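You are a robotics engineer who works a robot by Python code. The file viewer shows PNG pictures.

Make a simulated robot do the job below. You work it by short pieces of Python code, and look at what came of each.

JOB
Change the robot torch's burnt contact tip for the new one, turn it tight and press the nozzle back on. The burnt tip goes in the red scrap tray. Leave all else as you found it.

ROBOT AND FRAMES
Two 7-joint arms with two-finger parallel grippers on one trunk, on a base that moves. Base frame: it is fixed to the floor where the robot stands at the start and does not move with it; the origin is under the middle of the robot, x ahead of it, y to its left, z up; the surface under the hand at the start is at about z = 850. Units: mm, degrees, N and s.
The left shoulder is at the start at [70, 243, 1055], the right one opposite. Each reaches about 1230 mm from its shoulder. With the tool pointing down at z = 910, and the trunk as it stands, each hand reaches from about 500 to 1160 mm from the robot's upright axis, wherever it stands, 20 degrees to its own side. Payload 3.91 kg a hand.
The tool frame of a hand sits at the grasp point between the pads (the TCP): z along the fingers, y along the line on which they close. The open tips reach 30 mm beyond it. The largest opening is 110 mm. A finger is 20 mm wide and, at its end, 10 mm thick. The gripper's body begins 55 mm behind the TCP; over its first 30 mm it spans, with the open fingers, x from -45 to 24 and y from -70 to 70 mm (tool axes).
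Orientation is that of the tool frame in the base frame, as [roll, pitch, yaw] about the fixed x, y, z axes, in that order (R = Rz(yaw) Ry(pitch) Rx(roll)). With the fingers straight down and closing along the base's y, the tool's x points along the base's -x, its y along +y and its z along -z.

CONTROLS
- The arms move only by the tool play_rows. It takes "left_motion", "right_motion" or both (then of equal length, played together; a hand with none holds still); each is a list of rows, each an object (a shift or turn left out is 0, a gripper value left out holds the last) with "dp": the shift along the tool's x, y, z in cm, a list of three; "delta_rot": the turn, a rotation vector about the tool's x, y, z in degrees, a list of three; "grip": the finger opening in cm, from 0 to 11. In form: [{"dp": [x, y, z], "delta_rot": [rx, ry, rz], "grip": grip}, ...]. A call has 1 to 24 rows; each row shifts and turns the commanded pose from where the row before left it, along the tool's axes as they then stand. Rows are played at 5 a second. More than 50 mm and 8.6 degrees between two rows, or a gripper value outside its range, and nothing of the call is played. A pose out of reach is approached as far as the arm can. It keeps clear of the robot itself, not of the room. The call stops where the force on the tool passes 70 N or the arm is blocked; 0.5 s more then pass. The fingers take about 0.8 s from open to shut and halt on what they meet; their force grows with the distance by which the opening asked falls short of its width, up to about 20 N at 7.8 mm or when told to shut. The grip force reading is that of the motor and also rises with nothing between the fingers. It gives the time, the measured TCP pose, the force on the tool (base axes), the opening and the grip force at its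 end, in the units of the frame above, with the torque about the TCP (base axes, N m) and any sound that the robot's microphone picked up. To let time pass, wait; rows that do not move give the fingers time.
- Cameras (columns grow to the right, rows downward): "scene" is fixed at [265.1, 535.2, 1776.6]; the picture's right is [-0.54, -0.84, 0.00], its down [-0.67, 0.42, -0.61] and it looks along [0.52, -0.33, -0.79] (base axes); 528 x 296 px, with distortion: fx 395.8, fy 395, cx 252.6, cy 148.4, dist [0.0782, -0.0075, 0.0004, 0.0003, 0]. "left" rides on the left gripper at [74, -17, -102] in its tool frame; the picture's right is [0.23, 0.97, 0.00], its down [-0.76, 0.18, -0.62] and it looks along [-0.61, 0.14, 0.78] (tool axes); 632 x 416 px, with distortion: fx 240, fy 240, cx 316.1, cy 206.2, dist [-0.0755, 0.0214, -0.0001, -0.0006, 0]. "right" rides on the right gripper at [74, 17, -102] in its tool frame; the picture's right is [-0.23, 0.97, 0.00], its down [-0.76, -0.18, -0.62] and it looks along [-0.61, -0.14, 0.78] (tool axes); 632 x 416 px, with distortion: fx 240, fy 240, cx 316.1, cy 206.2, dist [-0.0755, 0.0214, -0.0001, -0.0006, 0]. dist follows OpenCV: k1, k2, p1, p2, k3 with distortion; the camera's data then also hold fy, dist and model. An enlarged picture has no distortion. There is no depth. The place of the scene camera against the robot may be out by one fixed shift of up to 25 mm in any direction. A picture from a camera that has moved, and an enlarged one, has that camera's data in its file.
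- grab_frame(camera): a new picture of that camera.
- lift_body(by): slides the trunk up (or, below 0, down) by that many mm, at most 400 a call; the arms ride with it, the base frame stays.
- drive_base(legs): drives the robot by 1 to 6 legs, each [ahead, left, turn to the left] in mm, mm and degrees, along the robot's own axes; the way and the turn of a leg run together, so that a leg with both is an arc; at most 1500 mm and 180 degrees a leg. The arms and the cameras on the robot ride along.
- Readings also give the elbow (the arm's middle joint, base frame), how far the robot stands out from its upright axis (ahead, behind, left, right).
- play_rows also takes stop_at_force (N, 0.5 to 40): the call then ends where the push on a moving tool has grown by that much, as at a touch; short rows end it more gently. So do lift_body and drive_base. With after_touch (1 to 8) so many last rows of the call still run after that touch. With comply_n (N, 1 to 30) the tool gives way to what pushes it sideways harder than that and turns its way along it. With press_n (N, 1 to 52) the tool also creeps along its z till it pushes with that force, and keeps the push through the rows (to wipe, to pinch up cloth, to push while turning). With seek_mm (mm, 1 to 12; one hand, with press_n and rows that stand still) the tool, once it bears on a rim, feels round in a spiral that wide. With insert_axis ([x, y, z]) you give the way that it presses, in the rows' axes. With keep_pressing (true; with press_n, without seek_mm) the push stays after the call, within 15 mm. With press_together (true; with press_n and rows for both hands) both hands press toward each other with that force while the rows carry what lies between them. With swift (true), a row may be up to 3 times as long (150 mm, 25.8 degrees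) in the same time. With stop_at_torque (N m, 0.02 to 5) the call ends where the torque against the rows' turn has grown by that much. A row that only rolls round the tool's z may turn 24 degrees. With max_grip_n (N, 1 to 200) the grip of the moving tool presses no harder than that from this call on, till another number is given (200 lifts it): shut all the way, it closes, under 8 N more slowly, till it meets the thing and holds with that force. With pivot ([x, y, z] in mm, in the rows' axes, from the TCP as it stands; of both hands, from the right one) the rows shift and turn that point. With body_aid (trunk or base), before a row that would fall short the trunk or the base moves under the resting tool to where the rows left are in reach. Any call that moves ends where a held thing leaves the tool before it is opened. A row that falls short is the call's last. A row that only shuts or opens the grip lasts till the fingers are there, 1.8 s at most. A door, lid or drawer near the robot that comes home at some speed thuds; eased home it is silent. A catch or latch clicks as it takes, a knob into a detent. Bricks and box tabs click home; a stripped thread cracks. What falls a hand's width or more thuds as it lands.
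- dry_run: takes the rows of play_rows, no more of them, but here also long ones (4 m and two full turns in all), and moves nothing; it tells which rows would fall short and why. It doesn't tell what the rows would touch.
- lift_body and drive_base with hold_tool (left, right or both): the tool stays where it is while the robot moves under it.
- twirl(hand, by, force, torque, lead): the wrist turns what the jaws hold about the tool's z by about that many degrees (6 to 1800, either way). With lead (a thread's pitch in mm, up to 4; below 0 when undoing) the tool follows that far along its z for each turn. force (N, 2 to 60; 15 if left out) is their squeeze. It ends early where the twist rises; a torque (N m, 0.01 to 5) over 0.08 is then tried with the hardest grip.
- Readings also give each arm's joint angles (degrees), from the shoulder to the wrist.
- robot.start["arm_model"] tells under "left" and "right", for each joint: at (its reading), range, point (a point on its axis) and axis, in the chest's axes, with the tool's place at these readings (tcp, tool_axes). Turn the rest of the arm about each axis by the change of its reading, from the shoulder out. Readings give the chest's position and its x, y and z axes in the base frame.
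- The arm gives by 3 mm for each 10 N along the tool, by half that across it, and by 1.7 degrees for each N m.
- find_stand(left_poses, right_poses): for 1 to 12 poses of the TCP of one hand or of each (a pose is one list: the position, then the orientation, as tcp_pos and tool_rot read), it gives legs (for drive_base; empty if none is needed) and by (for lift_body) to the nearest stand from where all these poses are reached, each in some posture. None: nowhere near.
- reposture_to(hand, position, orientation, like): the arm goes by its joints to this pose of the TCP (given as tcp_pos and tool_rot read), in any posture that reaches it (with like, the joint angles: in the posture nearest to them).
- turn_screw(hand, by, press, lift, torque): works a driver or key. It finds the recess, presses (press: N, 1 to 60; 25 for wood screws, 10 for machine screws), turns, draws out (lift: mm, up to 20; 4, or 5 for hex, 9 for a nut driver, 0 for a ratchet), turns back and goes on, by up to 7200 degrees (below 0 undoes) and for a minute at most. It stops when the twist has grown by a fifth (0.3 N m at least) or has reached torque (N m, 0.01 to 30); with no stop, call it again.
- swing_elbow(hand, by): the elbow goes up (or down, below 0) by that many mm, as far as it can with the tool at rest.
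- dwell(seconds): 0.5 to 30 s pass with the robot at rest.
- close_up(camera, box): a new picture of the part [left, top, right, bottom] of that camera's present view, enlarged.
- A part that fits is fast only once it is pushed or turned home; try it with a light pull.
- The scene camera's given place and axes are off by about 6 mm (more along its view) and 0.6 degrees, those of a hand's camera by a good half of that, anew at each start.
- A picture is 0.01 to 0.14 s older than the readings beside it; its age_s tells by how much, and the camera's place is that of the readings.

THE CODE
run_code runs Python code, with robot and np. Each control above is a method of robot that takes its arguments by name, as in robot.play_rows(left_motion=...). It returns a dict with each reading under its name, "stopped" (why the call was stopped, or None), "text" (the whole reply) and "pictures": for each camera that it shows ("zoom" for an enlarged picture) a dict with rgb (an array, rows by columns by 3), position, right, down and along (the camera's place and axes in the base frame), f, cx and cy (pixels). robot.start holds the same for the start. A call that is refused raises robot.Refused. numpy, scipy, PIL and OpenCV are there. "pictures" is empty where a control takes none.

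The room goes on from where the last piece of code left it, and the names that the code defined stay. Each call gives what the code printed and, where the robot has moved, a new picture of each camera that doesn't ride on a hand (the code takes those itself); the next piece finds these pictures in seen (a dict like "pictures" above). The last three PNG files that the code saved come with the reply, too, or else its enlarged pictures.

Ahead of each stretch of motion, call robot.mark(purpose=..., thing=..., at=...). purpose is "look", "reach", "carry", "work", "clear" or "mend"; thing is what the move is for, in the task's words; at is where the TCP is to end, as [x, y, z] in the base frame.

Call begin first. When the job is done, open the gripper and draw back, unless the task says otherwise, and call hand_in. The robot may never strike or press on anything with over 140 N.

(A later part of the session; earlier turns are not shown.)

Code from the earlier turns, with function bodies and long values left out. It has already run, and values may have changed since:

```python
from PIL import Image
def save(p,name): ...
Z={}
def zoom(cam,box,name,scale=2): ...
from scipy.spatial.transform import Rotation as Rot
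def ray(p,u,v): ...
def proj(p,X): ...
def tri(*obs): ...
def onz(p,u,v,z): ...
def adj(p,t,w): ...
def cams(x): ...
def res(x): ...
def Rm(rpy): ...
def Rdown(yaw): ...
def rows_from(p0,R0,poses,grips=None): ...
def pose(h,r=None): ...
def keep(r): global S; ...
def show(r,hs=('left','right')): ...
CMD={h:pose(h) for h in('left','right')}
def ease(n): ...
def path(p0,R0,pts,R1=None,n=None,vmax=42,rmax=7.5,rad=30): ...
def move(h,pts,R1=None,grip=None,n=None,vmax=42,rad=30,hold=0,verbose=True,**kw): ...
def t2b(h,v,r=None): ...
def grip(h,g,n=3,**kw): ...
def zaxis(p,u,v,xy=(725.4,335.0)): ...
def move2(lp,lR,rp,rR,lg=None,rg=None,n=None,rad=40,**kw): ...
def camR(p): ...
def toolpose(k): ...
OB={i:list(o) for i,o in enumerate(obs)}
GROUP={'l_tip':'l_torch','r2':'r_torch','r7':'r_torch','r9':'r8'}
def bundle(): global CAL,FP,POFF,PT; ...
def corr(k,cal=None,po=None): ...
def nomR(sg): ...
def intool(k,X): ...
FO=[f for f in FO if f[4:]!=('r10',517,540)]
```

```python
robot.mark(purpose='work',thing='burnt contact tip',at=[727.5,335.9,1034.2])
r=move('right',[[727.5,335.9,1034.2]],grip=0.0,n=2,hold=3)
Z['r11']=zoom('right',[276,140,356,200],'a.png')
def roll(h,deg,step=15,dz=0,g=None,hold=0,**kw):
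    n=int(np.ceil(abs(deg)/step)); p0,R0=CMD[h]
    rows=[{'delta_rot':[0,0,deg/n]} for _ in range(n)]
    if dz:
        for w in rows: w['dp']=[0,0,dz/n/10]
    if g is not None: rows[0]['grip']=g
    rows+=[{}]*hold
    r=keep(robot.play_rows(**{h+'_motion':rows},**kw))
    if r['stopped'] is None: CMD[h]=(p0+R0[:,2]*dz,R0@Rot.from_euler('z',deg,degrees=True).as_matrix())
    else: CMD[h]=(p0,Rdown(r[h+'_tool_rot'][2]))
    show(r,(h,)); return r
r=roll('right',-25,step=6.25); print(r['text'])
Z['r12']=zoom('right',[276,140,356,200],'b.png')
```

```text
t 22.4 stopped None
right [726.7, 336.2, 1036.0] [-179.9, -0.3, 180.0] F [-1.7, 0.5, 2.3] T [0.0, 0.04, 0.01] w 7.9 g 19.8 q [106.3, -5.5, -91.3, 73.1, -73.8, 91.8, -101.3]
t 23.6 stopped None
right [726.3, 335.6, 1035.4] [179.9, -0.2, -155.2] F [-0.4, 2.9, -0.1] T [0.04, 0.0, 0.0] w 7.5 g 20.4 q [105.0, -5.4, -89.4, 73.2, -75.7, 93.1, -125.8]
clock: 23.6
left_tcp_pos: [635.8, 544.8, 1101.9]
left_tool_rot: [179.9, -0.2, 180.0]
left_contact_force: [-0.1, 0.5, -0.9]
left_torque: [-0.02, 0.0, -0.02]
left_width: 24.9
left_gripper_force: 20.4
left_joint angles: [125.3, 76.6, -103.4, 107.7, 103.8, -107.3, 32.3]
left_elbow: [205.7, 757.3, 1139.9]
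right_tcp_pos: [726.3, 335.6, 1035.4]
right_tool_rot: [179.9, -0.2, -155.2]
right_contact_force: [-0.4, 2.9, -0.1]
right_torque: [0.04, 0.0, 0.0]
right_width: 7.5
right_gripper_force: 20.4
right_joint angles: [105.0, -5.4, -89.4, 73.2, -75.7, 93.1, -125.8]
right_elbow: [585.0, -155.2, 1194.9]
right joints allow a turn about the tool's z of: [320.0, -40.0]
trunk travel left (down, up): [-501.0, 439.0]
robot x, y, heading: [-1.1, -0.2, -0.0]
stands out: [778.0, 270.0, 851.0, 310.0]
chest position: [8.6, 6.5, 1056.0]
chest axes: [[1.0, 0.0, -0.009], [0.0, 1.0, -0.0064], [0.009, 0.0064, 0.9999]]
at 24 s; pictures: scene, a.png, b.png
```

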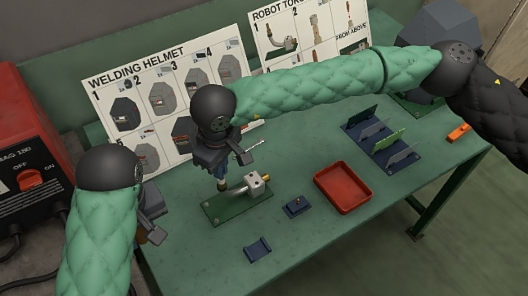

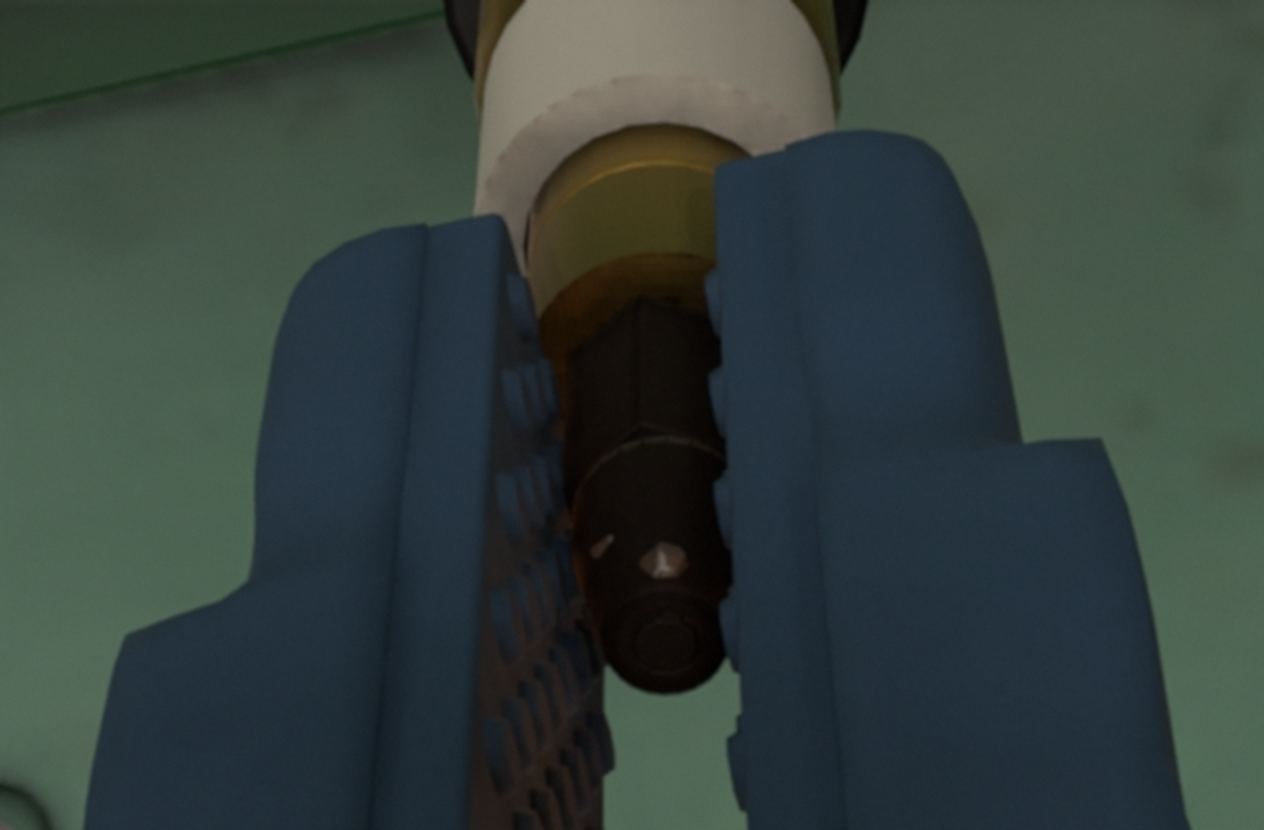

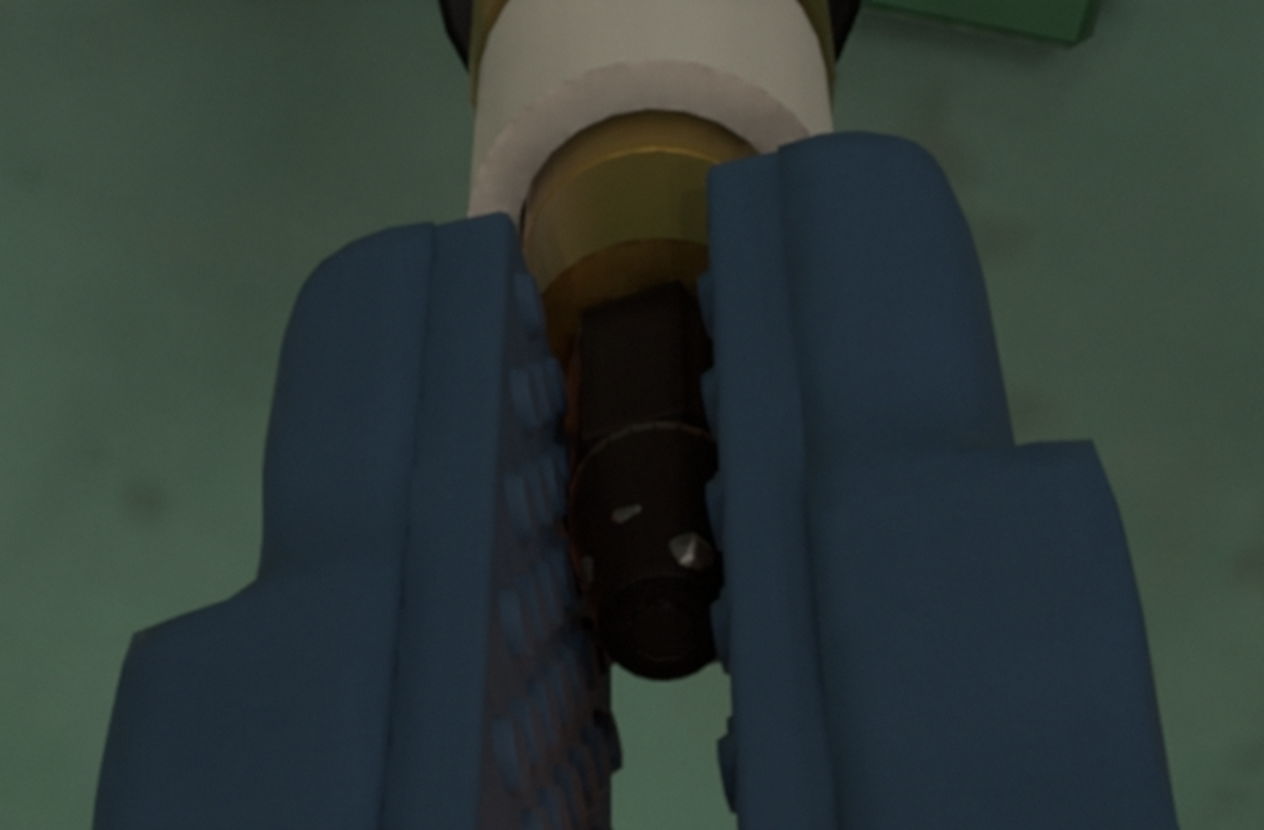

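```python
Z['s6']=zoom('scene',[222,146,252,166],'a.png')
p=robot.grab_frame(camera='right')['pictures']['right']; Image.fromarray(p['rgb']).resize((1264,832),Image.LANCZOS).save('b.png')
Z['l12']=zoom('left',[95,160,135,190],'c.png')
```

```text
at 24 s; pictures: a.png, b.png, c.png
```

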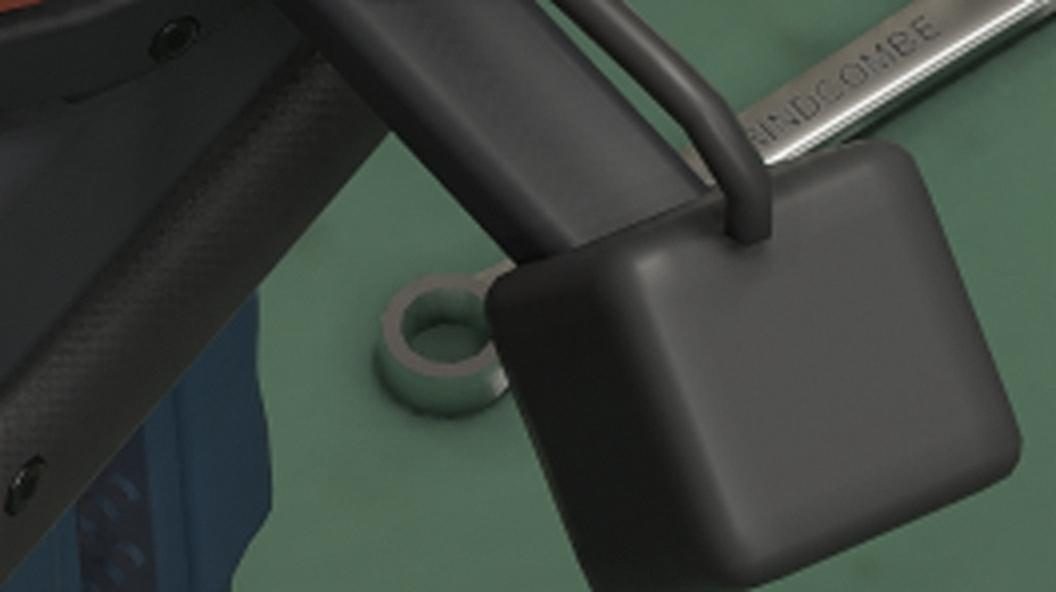

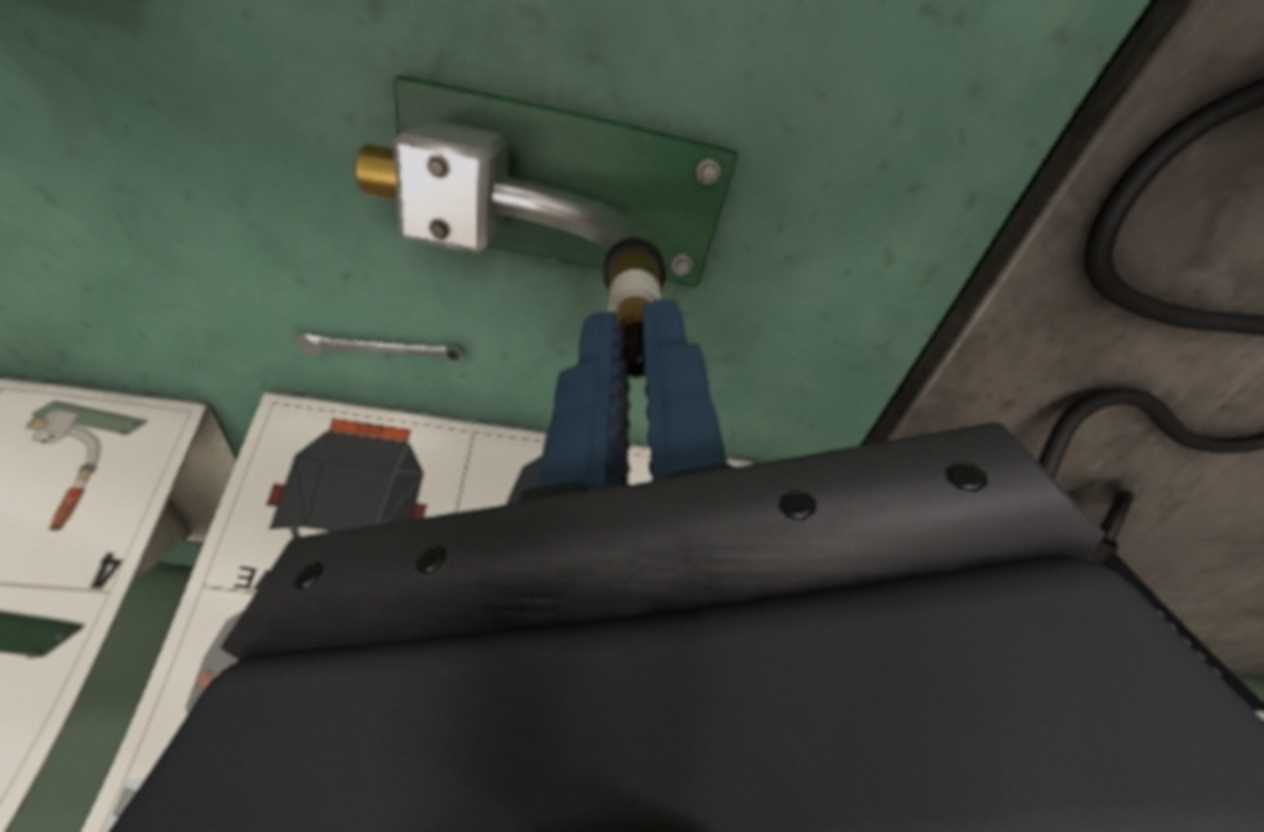

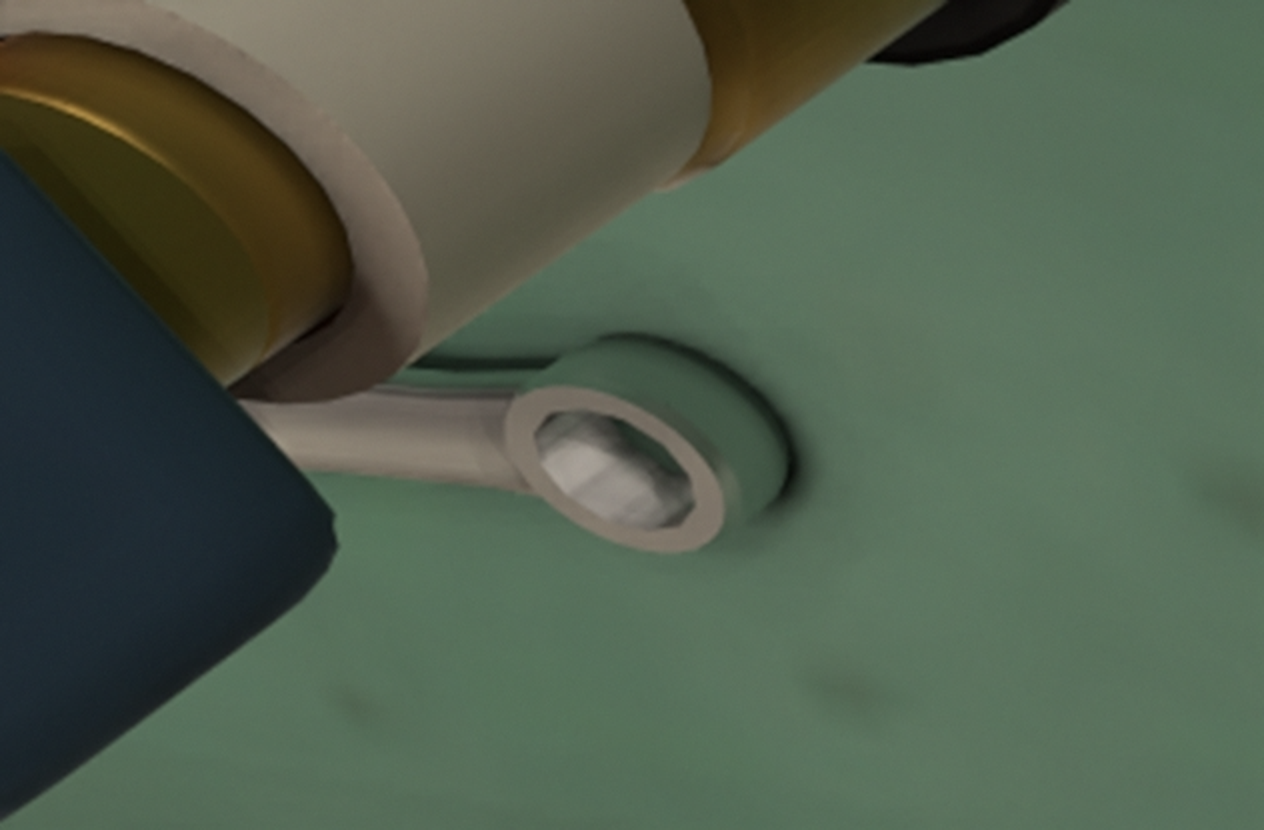

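```python
import cv2
def und(p,u,v):
    K=np.array([[p['f'],0,p['cx']],[0,p.get('fy',p['f']),p['cy']],[0,0,1]])
    q=cv2.undistortPoints(np.array([[[u,v]]],float),K,np.array(p['dist'],float),P=K)[0,0]; return q
Z['s0']=robot.start['pictures']['scene']; c0=corr('s0')
print('card bottom',onz(corr('s_span'),0,325,849),onz(corr('s_span'),672,0,849))
br=onz(c0,*und(Z['s0'],264,124),849); bl=onz(c0,*und(Z['s0'],131,186),849); print(br,bl)
for uv,y in (((236,24),br[1]),((81,81),bl[1])):
    o,d=ray(c0,*und(Z['s0'],*uv)); print(o+d*(y-o[1])/d[1])
print('ring',PT['ring'])
Z['r13']=zoom('right',[140,140,250,210],'a.png')
cs=corr('s_span')
for n,u,v,z in (('ring',350,385,856),('neck',383,376,854),('hand a',455,322,854),('hand b',626,214,854),('open',683,176,854),('end',712,160,853)): print(n,onz(cs,u,v,z))
cl=corr('l10')
for n,u,v,z in (('ring',927,390,856),('neck',893,380,854),('8',518,353,854),('open',430,345,854)): print(n,onz(cl,u,v,z))
for k in (5,6,7,8): print(PT[k])
```

```text
card bottom [910.71 293.59 849.  ] [912.5  101.59 849.  ]
[910.57  91.98 849.  ] [912.97 514.22 849.  ]
[1063.78   91.98 1109.19]
[ 995.24  514.22 1162.22]
ring [846.35 234.01 856.05]
ring [847.04 233.68 856.  ]
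neck [846.5  225.05 854.  ]
hand a [851.2  202.38 854.  ]
hand b [857.42 150.26 854.  ]
open [860.07 132.14 854.  ]
end [861.21 122.94 853.  ]
ring [846.35 233.93 856.  ]
neck [846.95 225.86 854.  ]
8 [858.02 150.29 854.  ]
open [860.13 132.97 854.  ]
[687.81 383.99 853.72]
[688.23 206.12 855.01]
[607.35 208.6  850.23]
[607.38 141.4  851.67]
at 24 s; pictures: a.png
```

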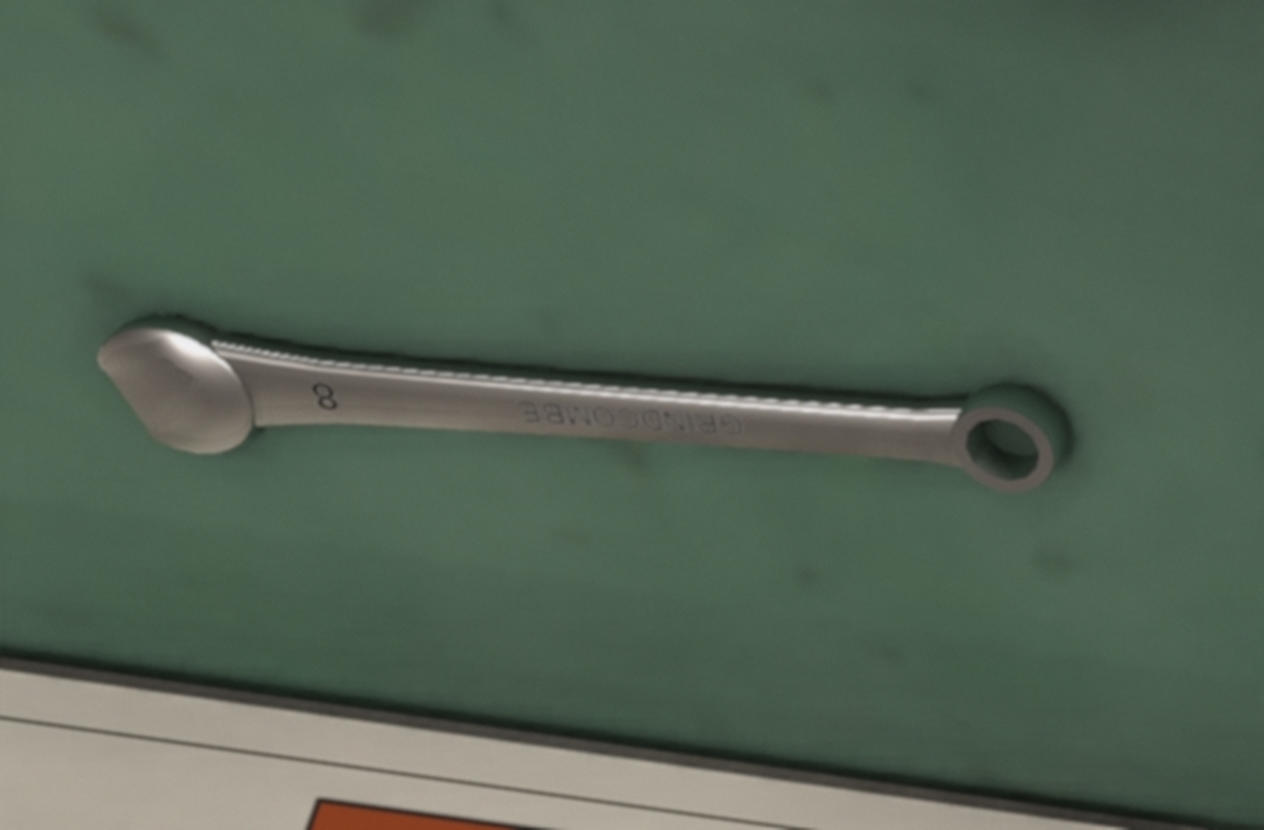

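```python
for uv in ((377,87),(412,112),(475,90)): print(onz(c0,*und(Z['s0'],*uv),852))
TIP_CMD=CMD['right'][0].copy()
ring0=np.array([846.5,233.9]); u=np.array([13.6,-101.5]); u/=np.linalg.norm(u); yawS=np.degrees(np.arctan2(-u[1],-u[0]))
G=ring0+60*u; print(G,yawS)
def play(h,ps,grips=None,verbose=True,**kw):
    rows=rows_from(*CMD[h],ps,grips)
    r=keep(robot.play_rows(**{h+'_motion':rows},**kw))
    CMD[h]=ps[-1] if r['stopped'] is None else (pose(h,r)[0],ps[-1][1])
    if verbose: show(r,(h,))
    return r
def path2(p0,R0,pts,R1,n,a=0.0,b=1.0,rad=30):
    ps=path(p0,R0,pts,None,n=n,rad=rad); rv=Rot.from_matrix(R0.T@R1).as_rotvec(); out=[]
    for i,(p,_) in enumerate(ps):
        t=np.clip(((i+1)/n-a)/(b-a),0,1); t=0.5*(1-np.cos(np.pi*t))*0.5+0.5*t
        out.append((p,R0@Rot.from_rotvec(rv*t).as_matrix()))
    return out
robot.mark(purpose='reach',thing='ring spanner',at=[G[0],G[1],880])
r=grip('right',2.2,1)
p0,R0=CMD['right']
ps=path2(p0,R0,[[p0[0],p0[1],1085],[G[0]-10,G[1]+10,1040],[G[0],G[1],920]],Rdown(yawS),21,a=0.12,b=0.98,rad=28)
print(np.array([p for p,_ in ps]))
print(robot.dry_run(right_motion=rows_from(p0,R0,ps))['text'])
r=play('right',ps); print(r['right_elbow'])
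p=robot.grab_frame(camera='right')['pictures']['right']; Image.fromarray(p['rgb']).resize((1264,832),Image.LANCZOS).save('b.png')
Z['r14']=zoom('right',[230,20,430,220],'a.png')
```

```text
[ 848.76 -304.1   852.  ]
[ 710.55 -318.85  852.  ]
[ 675.45 -552.96  852.  ]
[854.47 174.43] 97.63161553840531
t 24.1 stopped None
right [726.6, 334.5, 1035.2] [179.9, -0.3, -155.2] F [0.2, -0.5, -0.3] T [-0.01, 0.0, -0.02] w 22.3 g 0.1 q [105.0, -5.4, -89.4, 73.1, -75.7, 93.1, -125.9]
[[ 727.5   335.9  1039.8 ]
 [ 727.5   335.9  1048.29]
 [ 727.57  335.81 1059.55]
 [ 729.72  333.03 1072.84]
 [ 738.27  321.95 1079.74]
 [ 749.35  307.61 1076.6 ]
 [ 761.4   292.   1071.96]
 [ 774.32  275.27 1066.99]
 [ 787.88  257.71 1061.77]
 [ 801.82  239.66 1056.41]
 [ 815.89  221.44 1050.99]
 [ 829.81  203.41 1045.48]
 [ 841.48  188.49 1033.47]
 [ 846.63  182.28 1013.61]
 [ 848.34  180.56  993.49]
 [ 849.87  179.03  975.18]
 [ 851.22  177.68  958.98]
 [ 852.37  176.53  945.18]
 [ 853.3   175.6   933.99]
 [ 854.    174.9   925.56]
 [ 854.47  174.43  920.  ]]
every row is in reach
t 28.7 stopped None
right [852.3, 173.7, 919.7] [-180.0, 0.1, 97.4] F [0.3, 0.7, 1.1] T [0.01, 0.02, 0.01] w 22.3 g 0.0 q [103.1, 6.3, -103.1, 73.7, -74.5, 82.4, -32.4]
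[600.2, -265.9, 1173.4]
at 29 s; pictures: scene, b.png, a.png
```

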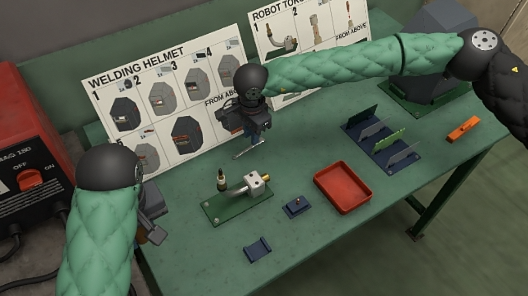

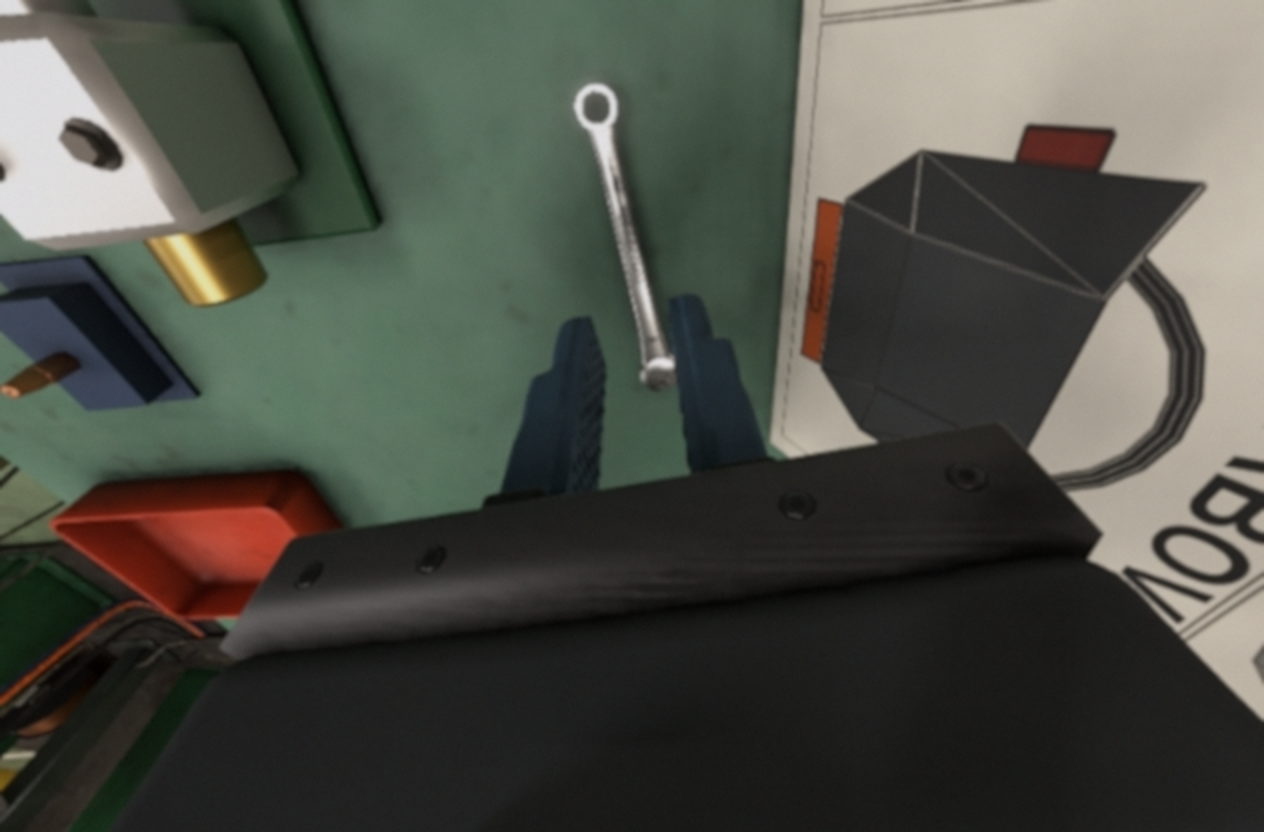

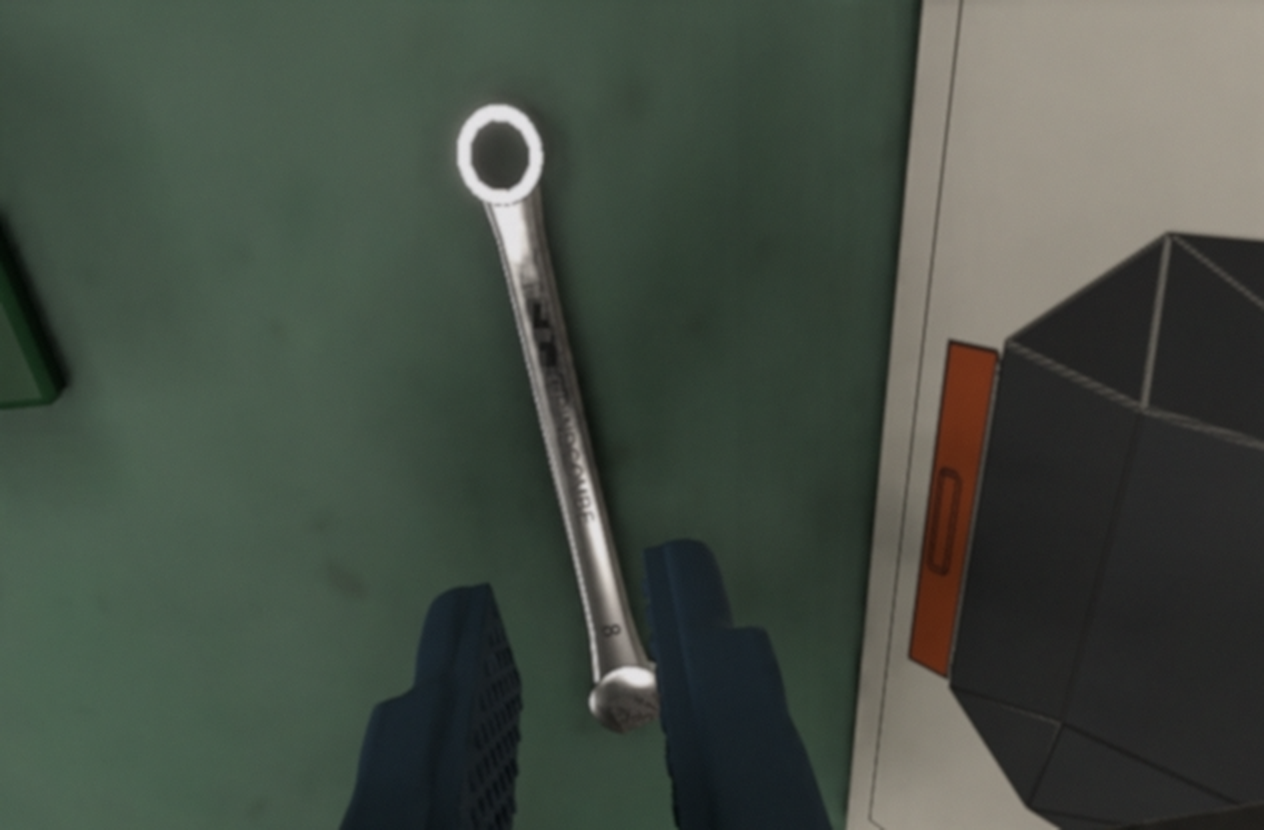

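```python
def tray_(k,u,v):
    # ray in the tool frame of the picture's own hand (pose noise drops out)
    q=corr(k,po={}); p,R=toolpose(k); o,d=ray(q,u,v); return R.T@(o-p),R.T@d
def tz(k,u,v,z):
    o,d=tray_(k,u,v); return o+d*(z-o[2])/d[2]
def tproj(k,X):
    p,R=toolpose(k); return proj(corr(k,po={}),p+R@np.array(X,float))
OB['ring']+=[('r14',500,155),('r13',1002,449)]
OB['eight']=[('r14',611,631),('r13',325,396),('s_span',626,214),('l10',518,353)]
bundle(); print(CAL['r'])
for k in ('ring','eight'): print(PT[k],intool('r14',PT[k]))
zz=intool('r14',PT['eight'])[2]+1
for a,b in (((515,300),(559,300)),((560,480),(602,480)),((583,580),(625,580))): print(tz('r14',*a,zz),tz('r14',*b,zz))
zr=intool('r14',PT['ring'])[2]
print([tz('r14',*q,zr) for q in ((457,155),(543,155),(471,155),(530,155))])
print(toolpose('r14')[0],POFF['r14'])
```

```text
cost 36.42772960906726 267 max 1.7837727956409404 225
[-1.32  2.39 -0.65  0.13  0.17  0.  ]
[846.4  233.81 856.2 ] [60.61  1.93 63.85]
[857.02 150.77 854.73] [-23.11   1.84  65.53]
[40.49 -1.34 66.53] [38.86  5.71 66.53]
[ 9.36 -1.17 66.53] [ 7.61  6.37 66.53]
[-11.33  -1.45  66.53] [-13.21   6.64  66.53]
[array([61.98, -4.34, 63.85]), array([59.11,  8.14, 63.85]), array([61.52, -2.31, 63.85]), array([59.54,  6.25, 63.85])]
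[852.2  173.23 920.33] [ 0.17  0.4  -0.12  0.01 -0.   -0.  ]
at 29 s; pictures: none, as the robot has not moved
```

```python
p0,R0=CMD['right']; pt=p0+R0@np.array([0,2.0,0])
dz=[3,8,13,18,23,28,32,35,37,38.3,39.3,40.1,40.9,41.7,42.5,43.3]
ps=[(p0+(pt-p0)*min(1,(i+1)/4)-[0,0,d],R0) for i,d in enumerate(dz)]
r=play('right',ps,[1.6]*len(ps),stop_at_force=3); print(r['text'])
Z['r15']=zoom('right',[230,20,430,220],'a.png')
```

```text
t 32.3 stopped stopped in row 15 (right hand): the force on the tool changed by as much as was asked; the commanded pose now lies on the row's line, as far along as the tool got
right [854.7, 173.9, 879.3] [-179.9, 0.2, 97.4] F [-0.7, 0.0, 2.7] T [0.01, 0.03, 0.0] w 16.0 g 0.0 q [100.8, 6.0, -104.2, 73.5, -76.2, 80.5, -32.4]
clock: 32.3
left_tcp_pos: [635.7, 544.6, 1101.9]
left_tool_rot: [179.9, -0.2, 180.0]
left_contact_force: [-0.3, 0.0, -1.0]
left_torque: [0.03, 0.02, 0.0]
left_width: 24.9
left_gripper_force: 20.6
left_joint angles: [125.2, 76.8, -103.5, 107.7, 103.8, -107.2, 32.1]
left_elbow: [204.6, 759.0, 1142.6]
right_tcp_pos: [854.7, 173.9, 879.3]
right_tool_rot: [-179.9, 0.2, 97.4]
right_contact_force: [-0.7, 0.0, 2.7]
right_torque: [0.01, 0.03, 0.0]
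right_width: 16.0
right_gripper_force: 0.0
right_joint angles: [100.8, 6.0, -104.2, 73.5, -76.2, 80.5, -32.4]
right_elbow: [605.1, -265.3, 1150.1]
right joints allow a turn about the tool's z of: [220.0, -140.0]
trunk travel left (down, up): [-503.0, 437.0]
robot x, y, heading: [-1.1, -0.2, -0.0]
stands out: [914.0, 270.0, 850.0, 347.0]
chest position: [8.6, 5.1, 1057.2]
chest axes: [[1.0, -0.0001, -0.0091], [0.0, 1.0, -0.0048], [0.0091, 0.0048, 0.9999]]
stopped in row 15 (right hand): the force on the tool changed by as much as was asked; the commanded pose now lies on the row's line, as far along as the tool got
at 32 s; pictures: scene, a.png
```

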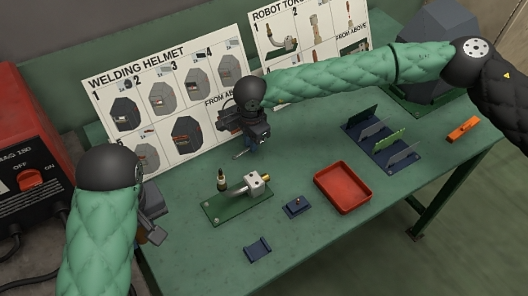

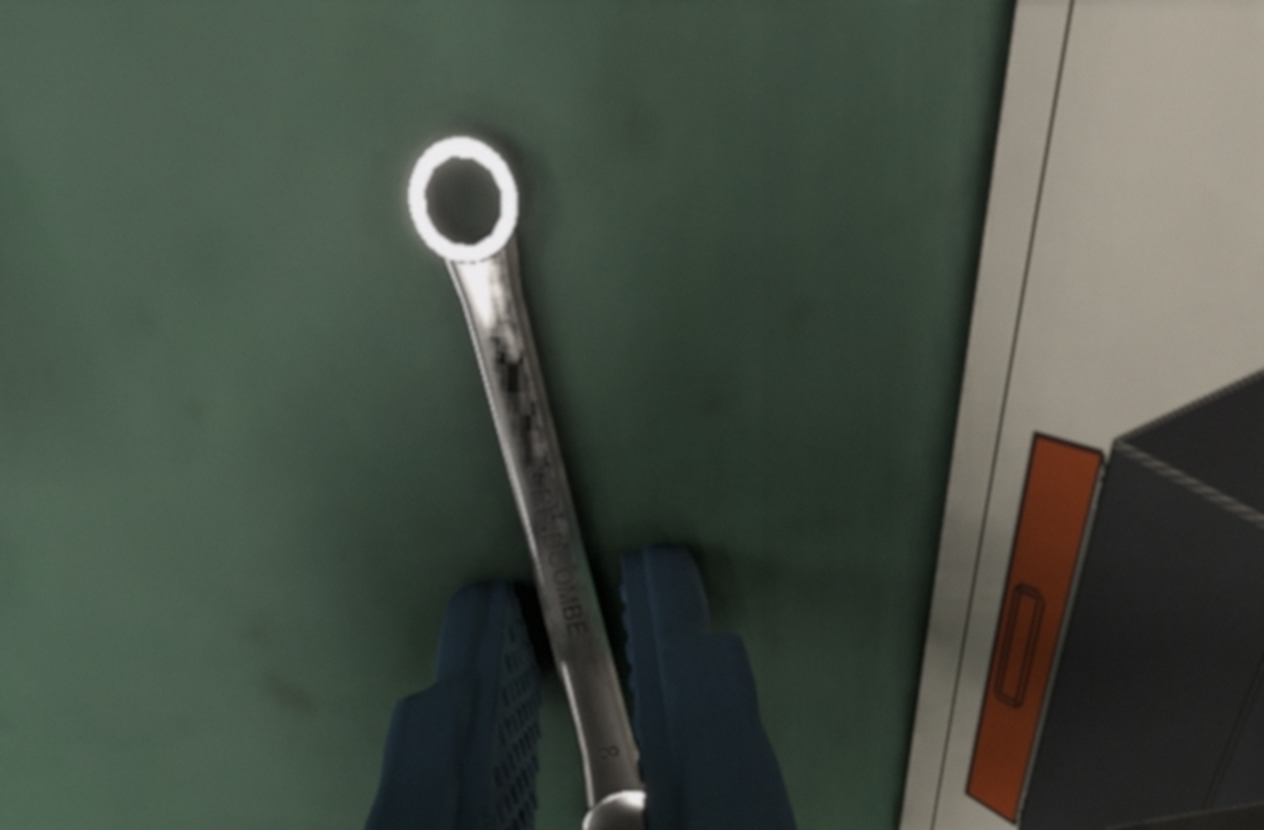

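```python
CMD['right']=(np.array([pt[0],pt[1],878.9]),R0)
SP_CMD=(CMD['right'][0]+[0,0,0.9],R0)
r=play('right',[SP_CMD]*5,[0.0]*5)
Z['r16']=zoom('right',[230,20,430,220],'a.png')
```

```text
t 33.9 stopped None
right [854.4, 174.7, 881.5] [-179.9, 0.2, 97.4] F [-0.4, 0.5, -0.1] T [-0.02, 0.0, 0.01] w 8.4 g 19.8 q [100.9, 6.0, -104.1, 73.5, -76.1, 80.7, -32.4]
at 34 s; pictures: scene, a.png
```

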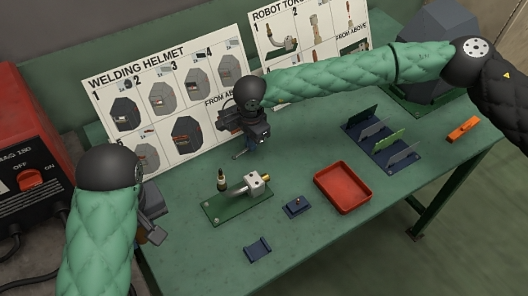

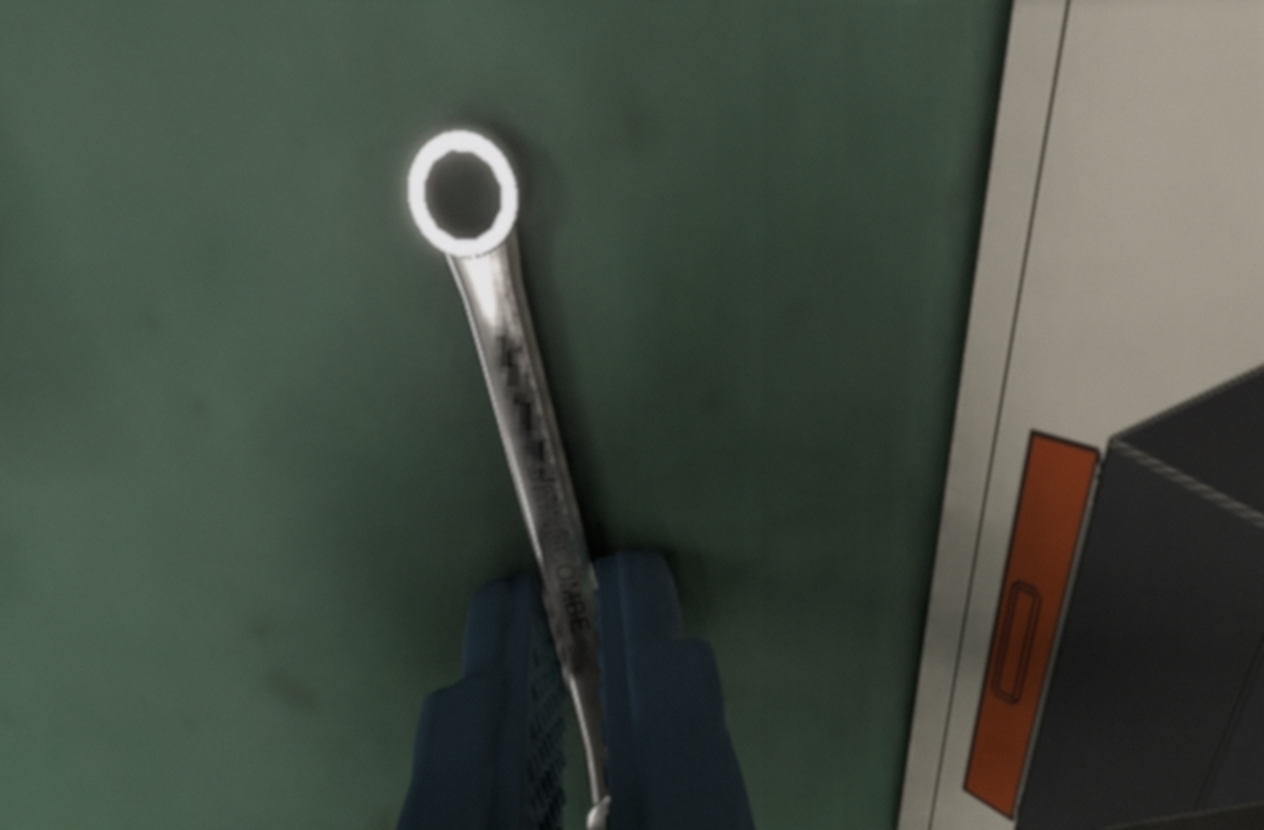

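```python
Z['r17']=zoom('right',[263,42,313,92],'a.png')
def rect(k,cx,cy,z,half=12,res=800,name='b.png',gain=1.0):
    # top view of the plane z (tool frame) from picture k
    g=np.linspace(-half,half,res); X,Y=np.meshgrid(g,g)
    p,R=toolpose(k); q=corr(k,po={})
    P=np.stack([cx-Y,cy+X,np.full_like(X,z)],-1)@R.T+p-q['position']
    zc=P@q['along']; U=q['cx']+q['f']*(P@q['right'])/zc; V=q['cy']+q['f']*(P@q['down'])/zc
    im=cv2.remap(np.asarray(Z[k]['rgb']),U.astype(np.float32),V.astype(np.float32),cv2.INTER_CUBIC)
    im=np.clip(im.astype(float)*gain,0,255).astype(np.uint8).copy()
    c=res//2; cv2.line(im,(c,0),(c,res),(255,0,0),1); cv2.line(im,(0,c),(res,c),(255,0,0),1)
    Image.fromarray(im).save(name); return im
RING=tz('r16',463,194,24.0); print(RING)
rect('r17',RING[0],RING[1],24.0,half=10);
```

```text
[60.76 -0.12 24.  ]
at 34 s; pictures: a.png, b.png
```

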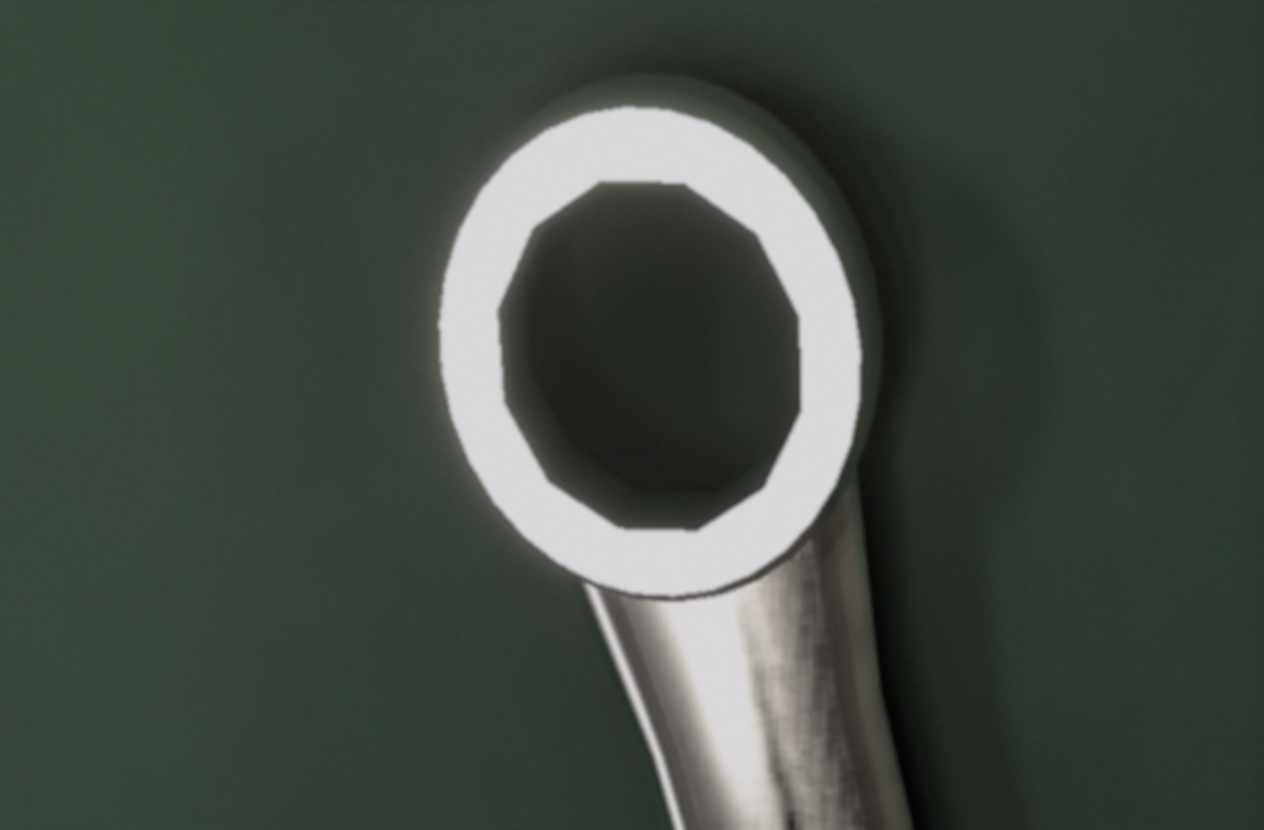

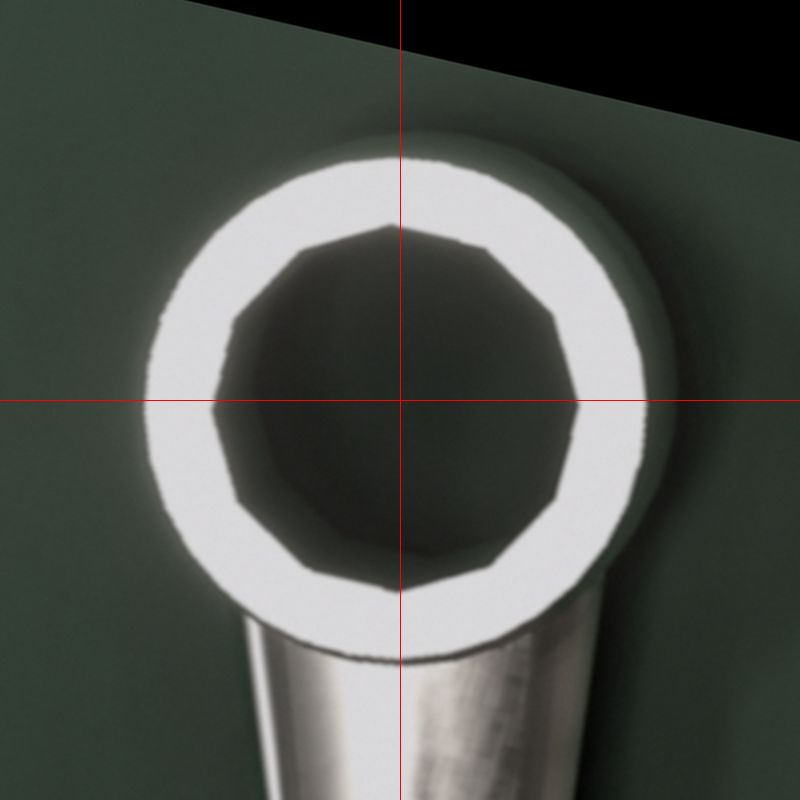

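```python
RING=np.array([60.56,-0.22,24.0])
V=np.array([tz('r9',*q,72.4) for q in ((547,345),(621,281),(713,309))]); print(V)
c=V[0]+V[2]-V[1]; print('centre',c)
R=toolpose('r9')[1]
for v in V: d=R@(v-c); print(np.degrees(np.arctan2(d[1],d[0])),np.linalg.norm(d))
AX=np.array([727.3,335.5])   # tip axis in the right hand's commanded frame
yaw=119.0; R1=Rdown(yaw); off=R1@np.array([RING[0],RING[1],0])
T=np.array([AX[0]-off[0],AX[1]-off[1],1064]); print(T)
robot.mark(purpose='carry',thing='ring spanner',at=[T[0],T[1],1036])
p0,R0=CMD['right']
ps=path2(p0,R0,[[p0[0],p0[1],940],[p0[0]-25,p0[1]+25,1075],[T[0],T[1],1085],T],R1,19,a=0.2,b=0.9,rad=40)
print(np.array([p for p,_ in ps]))
r=play('right',ps)
Z['r18']=zoom('right',[253,30,333,100],'a.png')
Z['l13']=zoom('left',[10,130,150,230],'b.png')
```

```text
[[ 0.49 -3.4  72.4 ]
 [ 2.75  0.69 72.4 ]
 [ 0.45  4.6  72.4 ]]
centre [-1.81  0.5  72.4 ]
-120.57596668424175 4.530019826496271
177.52581592641795 4.567253622636161
118.86605812953069 4.678629252515247
[ 756.85  282.64 1064.  ]
[[ 856.45  174.7   885.5 ]
 [ 856.45  174.7   894.34]
 [ 856.4   174.75  906.2 ]
 [ 855.95  175.19  920.85]
 [ 854.8   176.35  937.96]
 [ 852.71  178.43  957.07]
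 [ 849.47  181.68  977.65]
 [ 845.47  185.68  999.29]
 [ 841.32  189.82 1021.69]
 [ 836.82  194.37 1044.2 ]
 [ 828.44  203.29 1063.64]
 [ 815.68  217.27 1075.16]
 [ 801.84  232.62 1078.97]
 [ 788.95  246.95 1080.7 ]
 [ 777.49  259.69 1081.92]
 [ 767.72  270.56 1081.07]
 [ 760.37  278.73 1076.87]
 [ 757.14  282.32 1069.66]
 [ 756.85  282.64 1064.  ]]
t 38.1 stopped None
right [754.8, 280.9, 1064.2] [-179.9, -0.1, 118.9] F [-0.4, 0.0, 0.0] T [0.01, 0.02, -0.01] w 8.4 g 20.2 q [110.2, -1.0, -94.4, 74.1, -69.6, 90.8, -44.5]
at 38 s; pictures: scene, a.png, b.png
```

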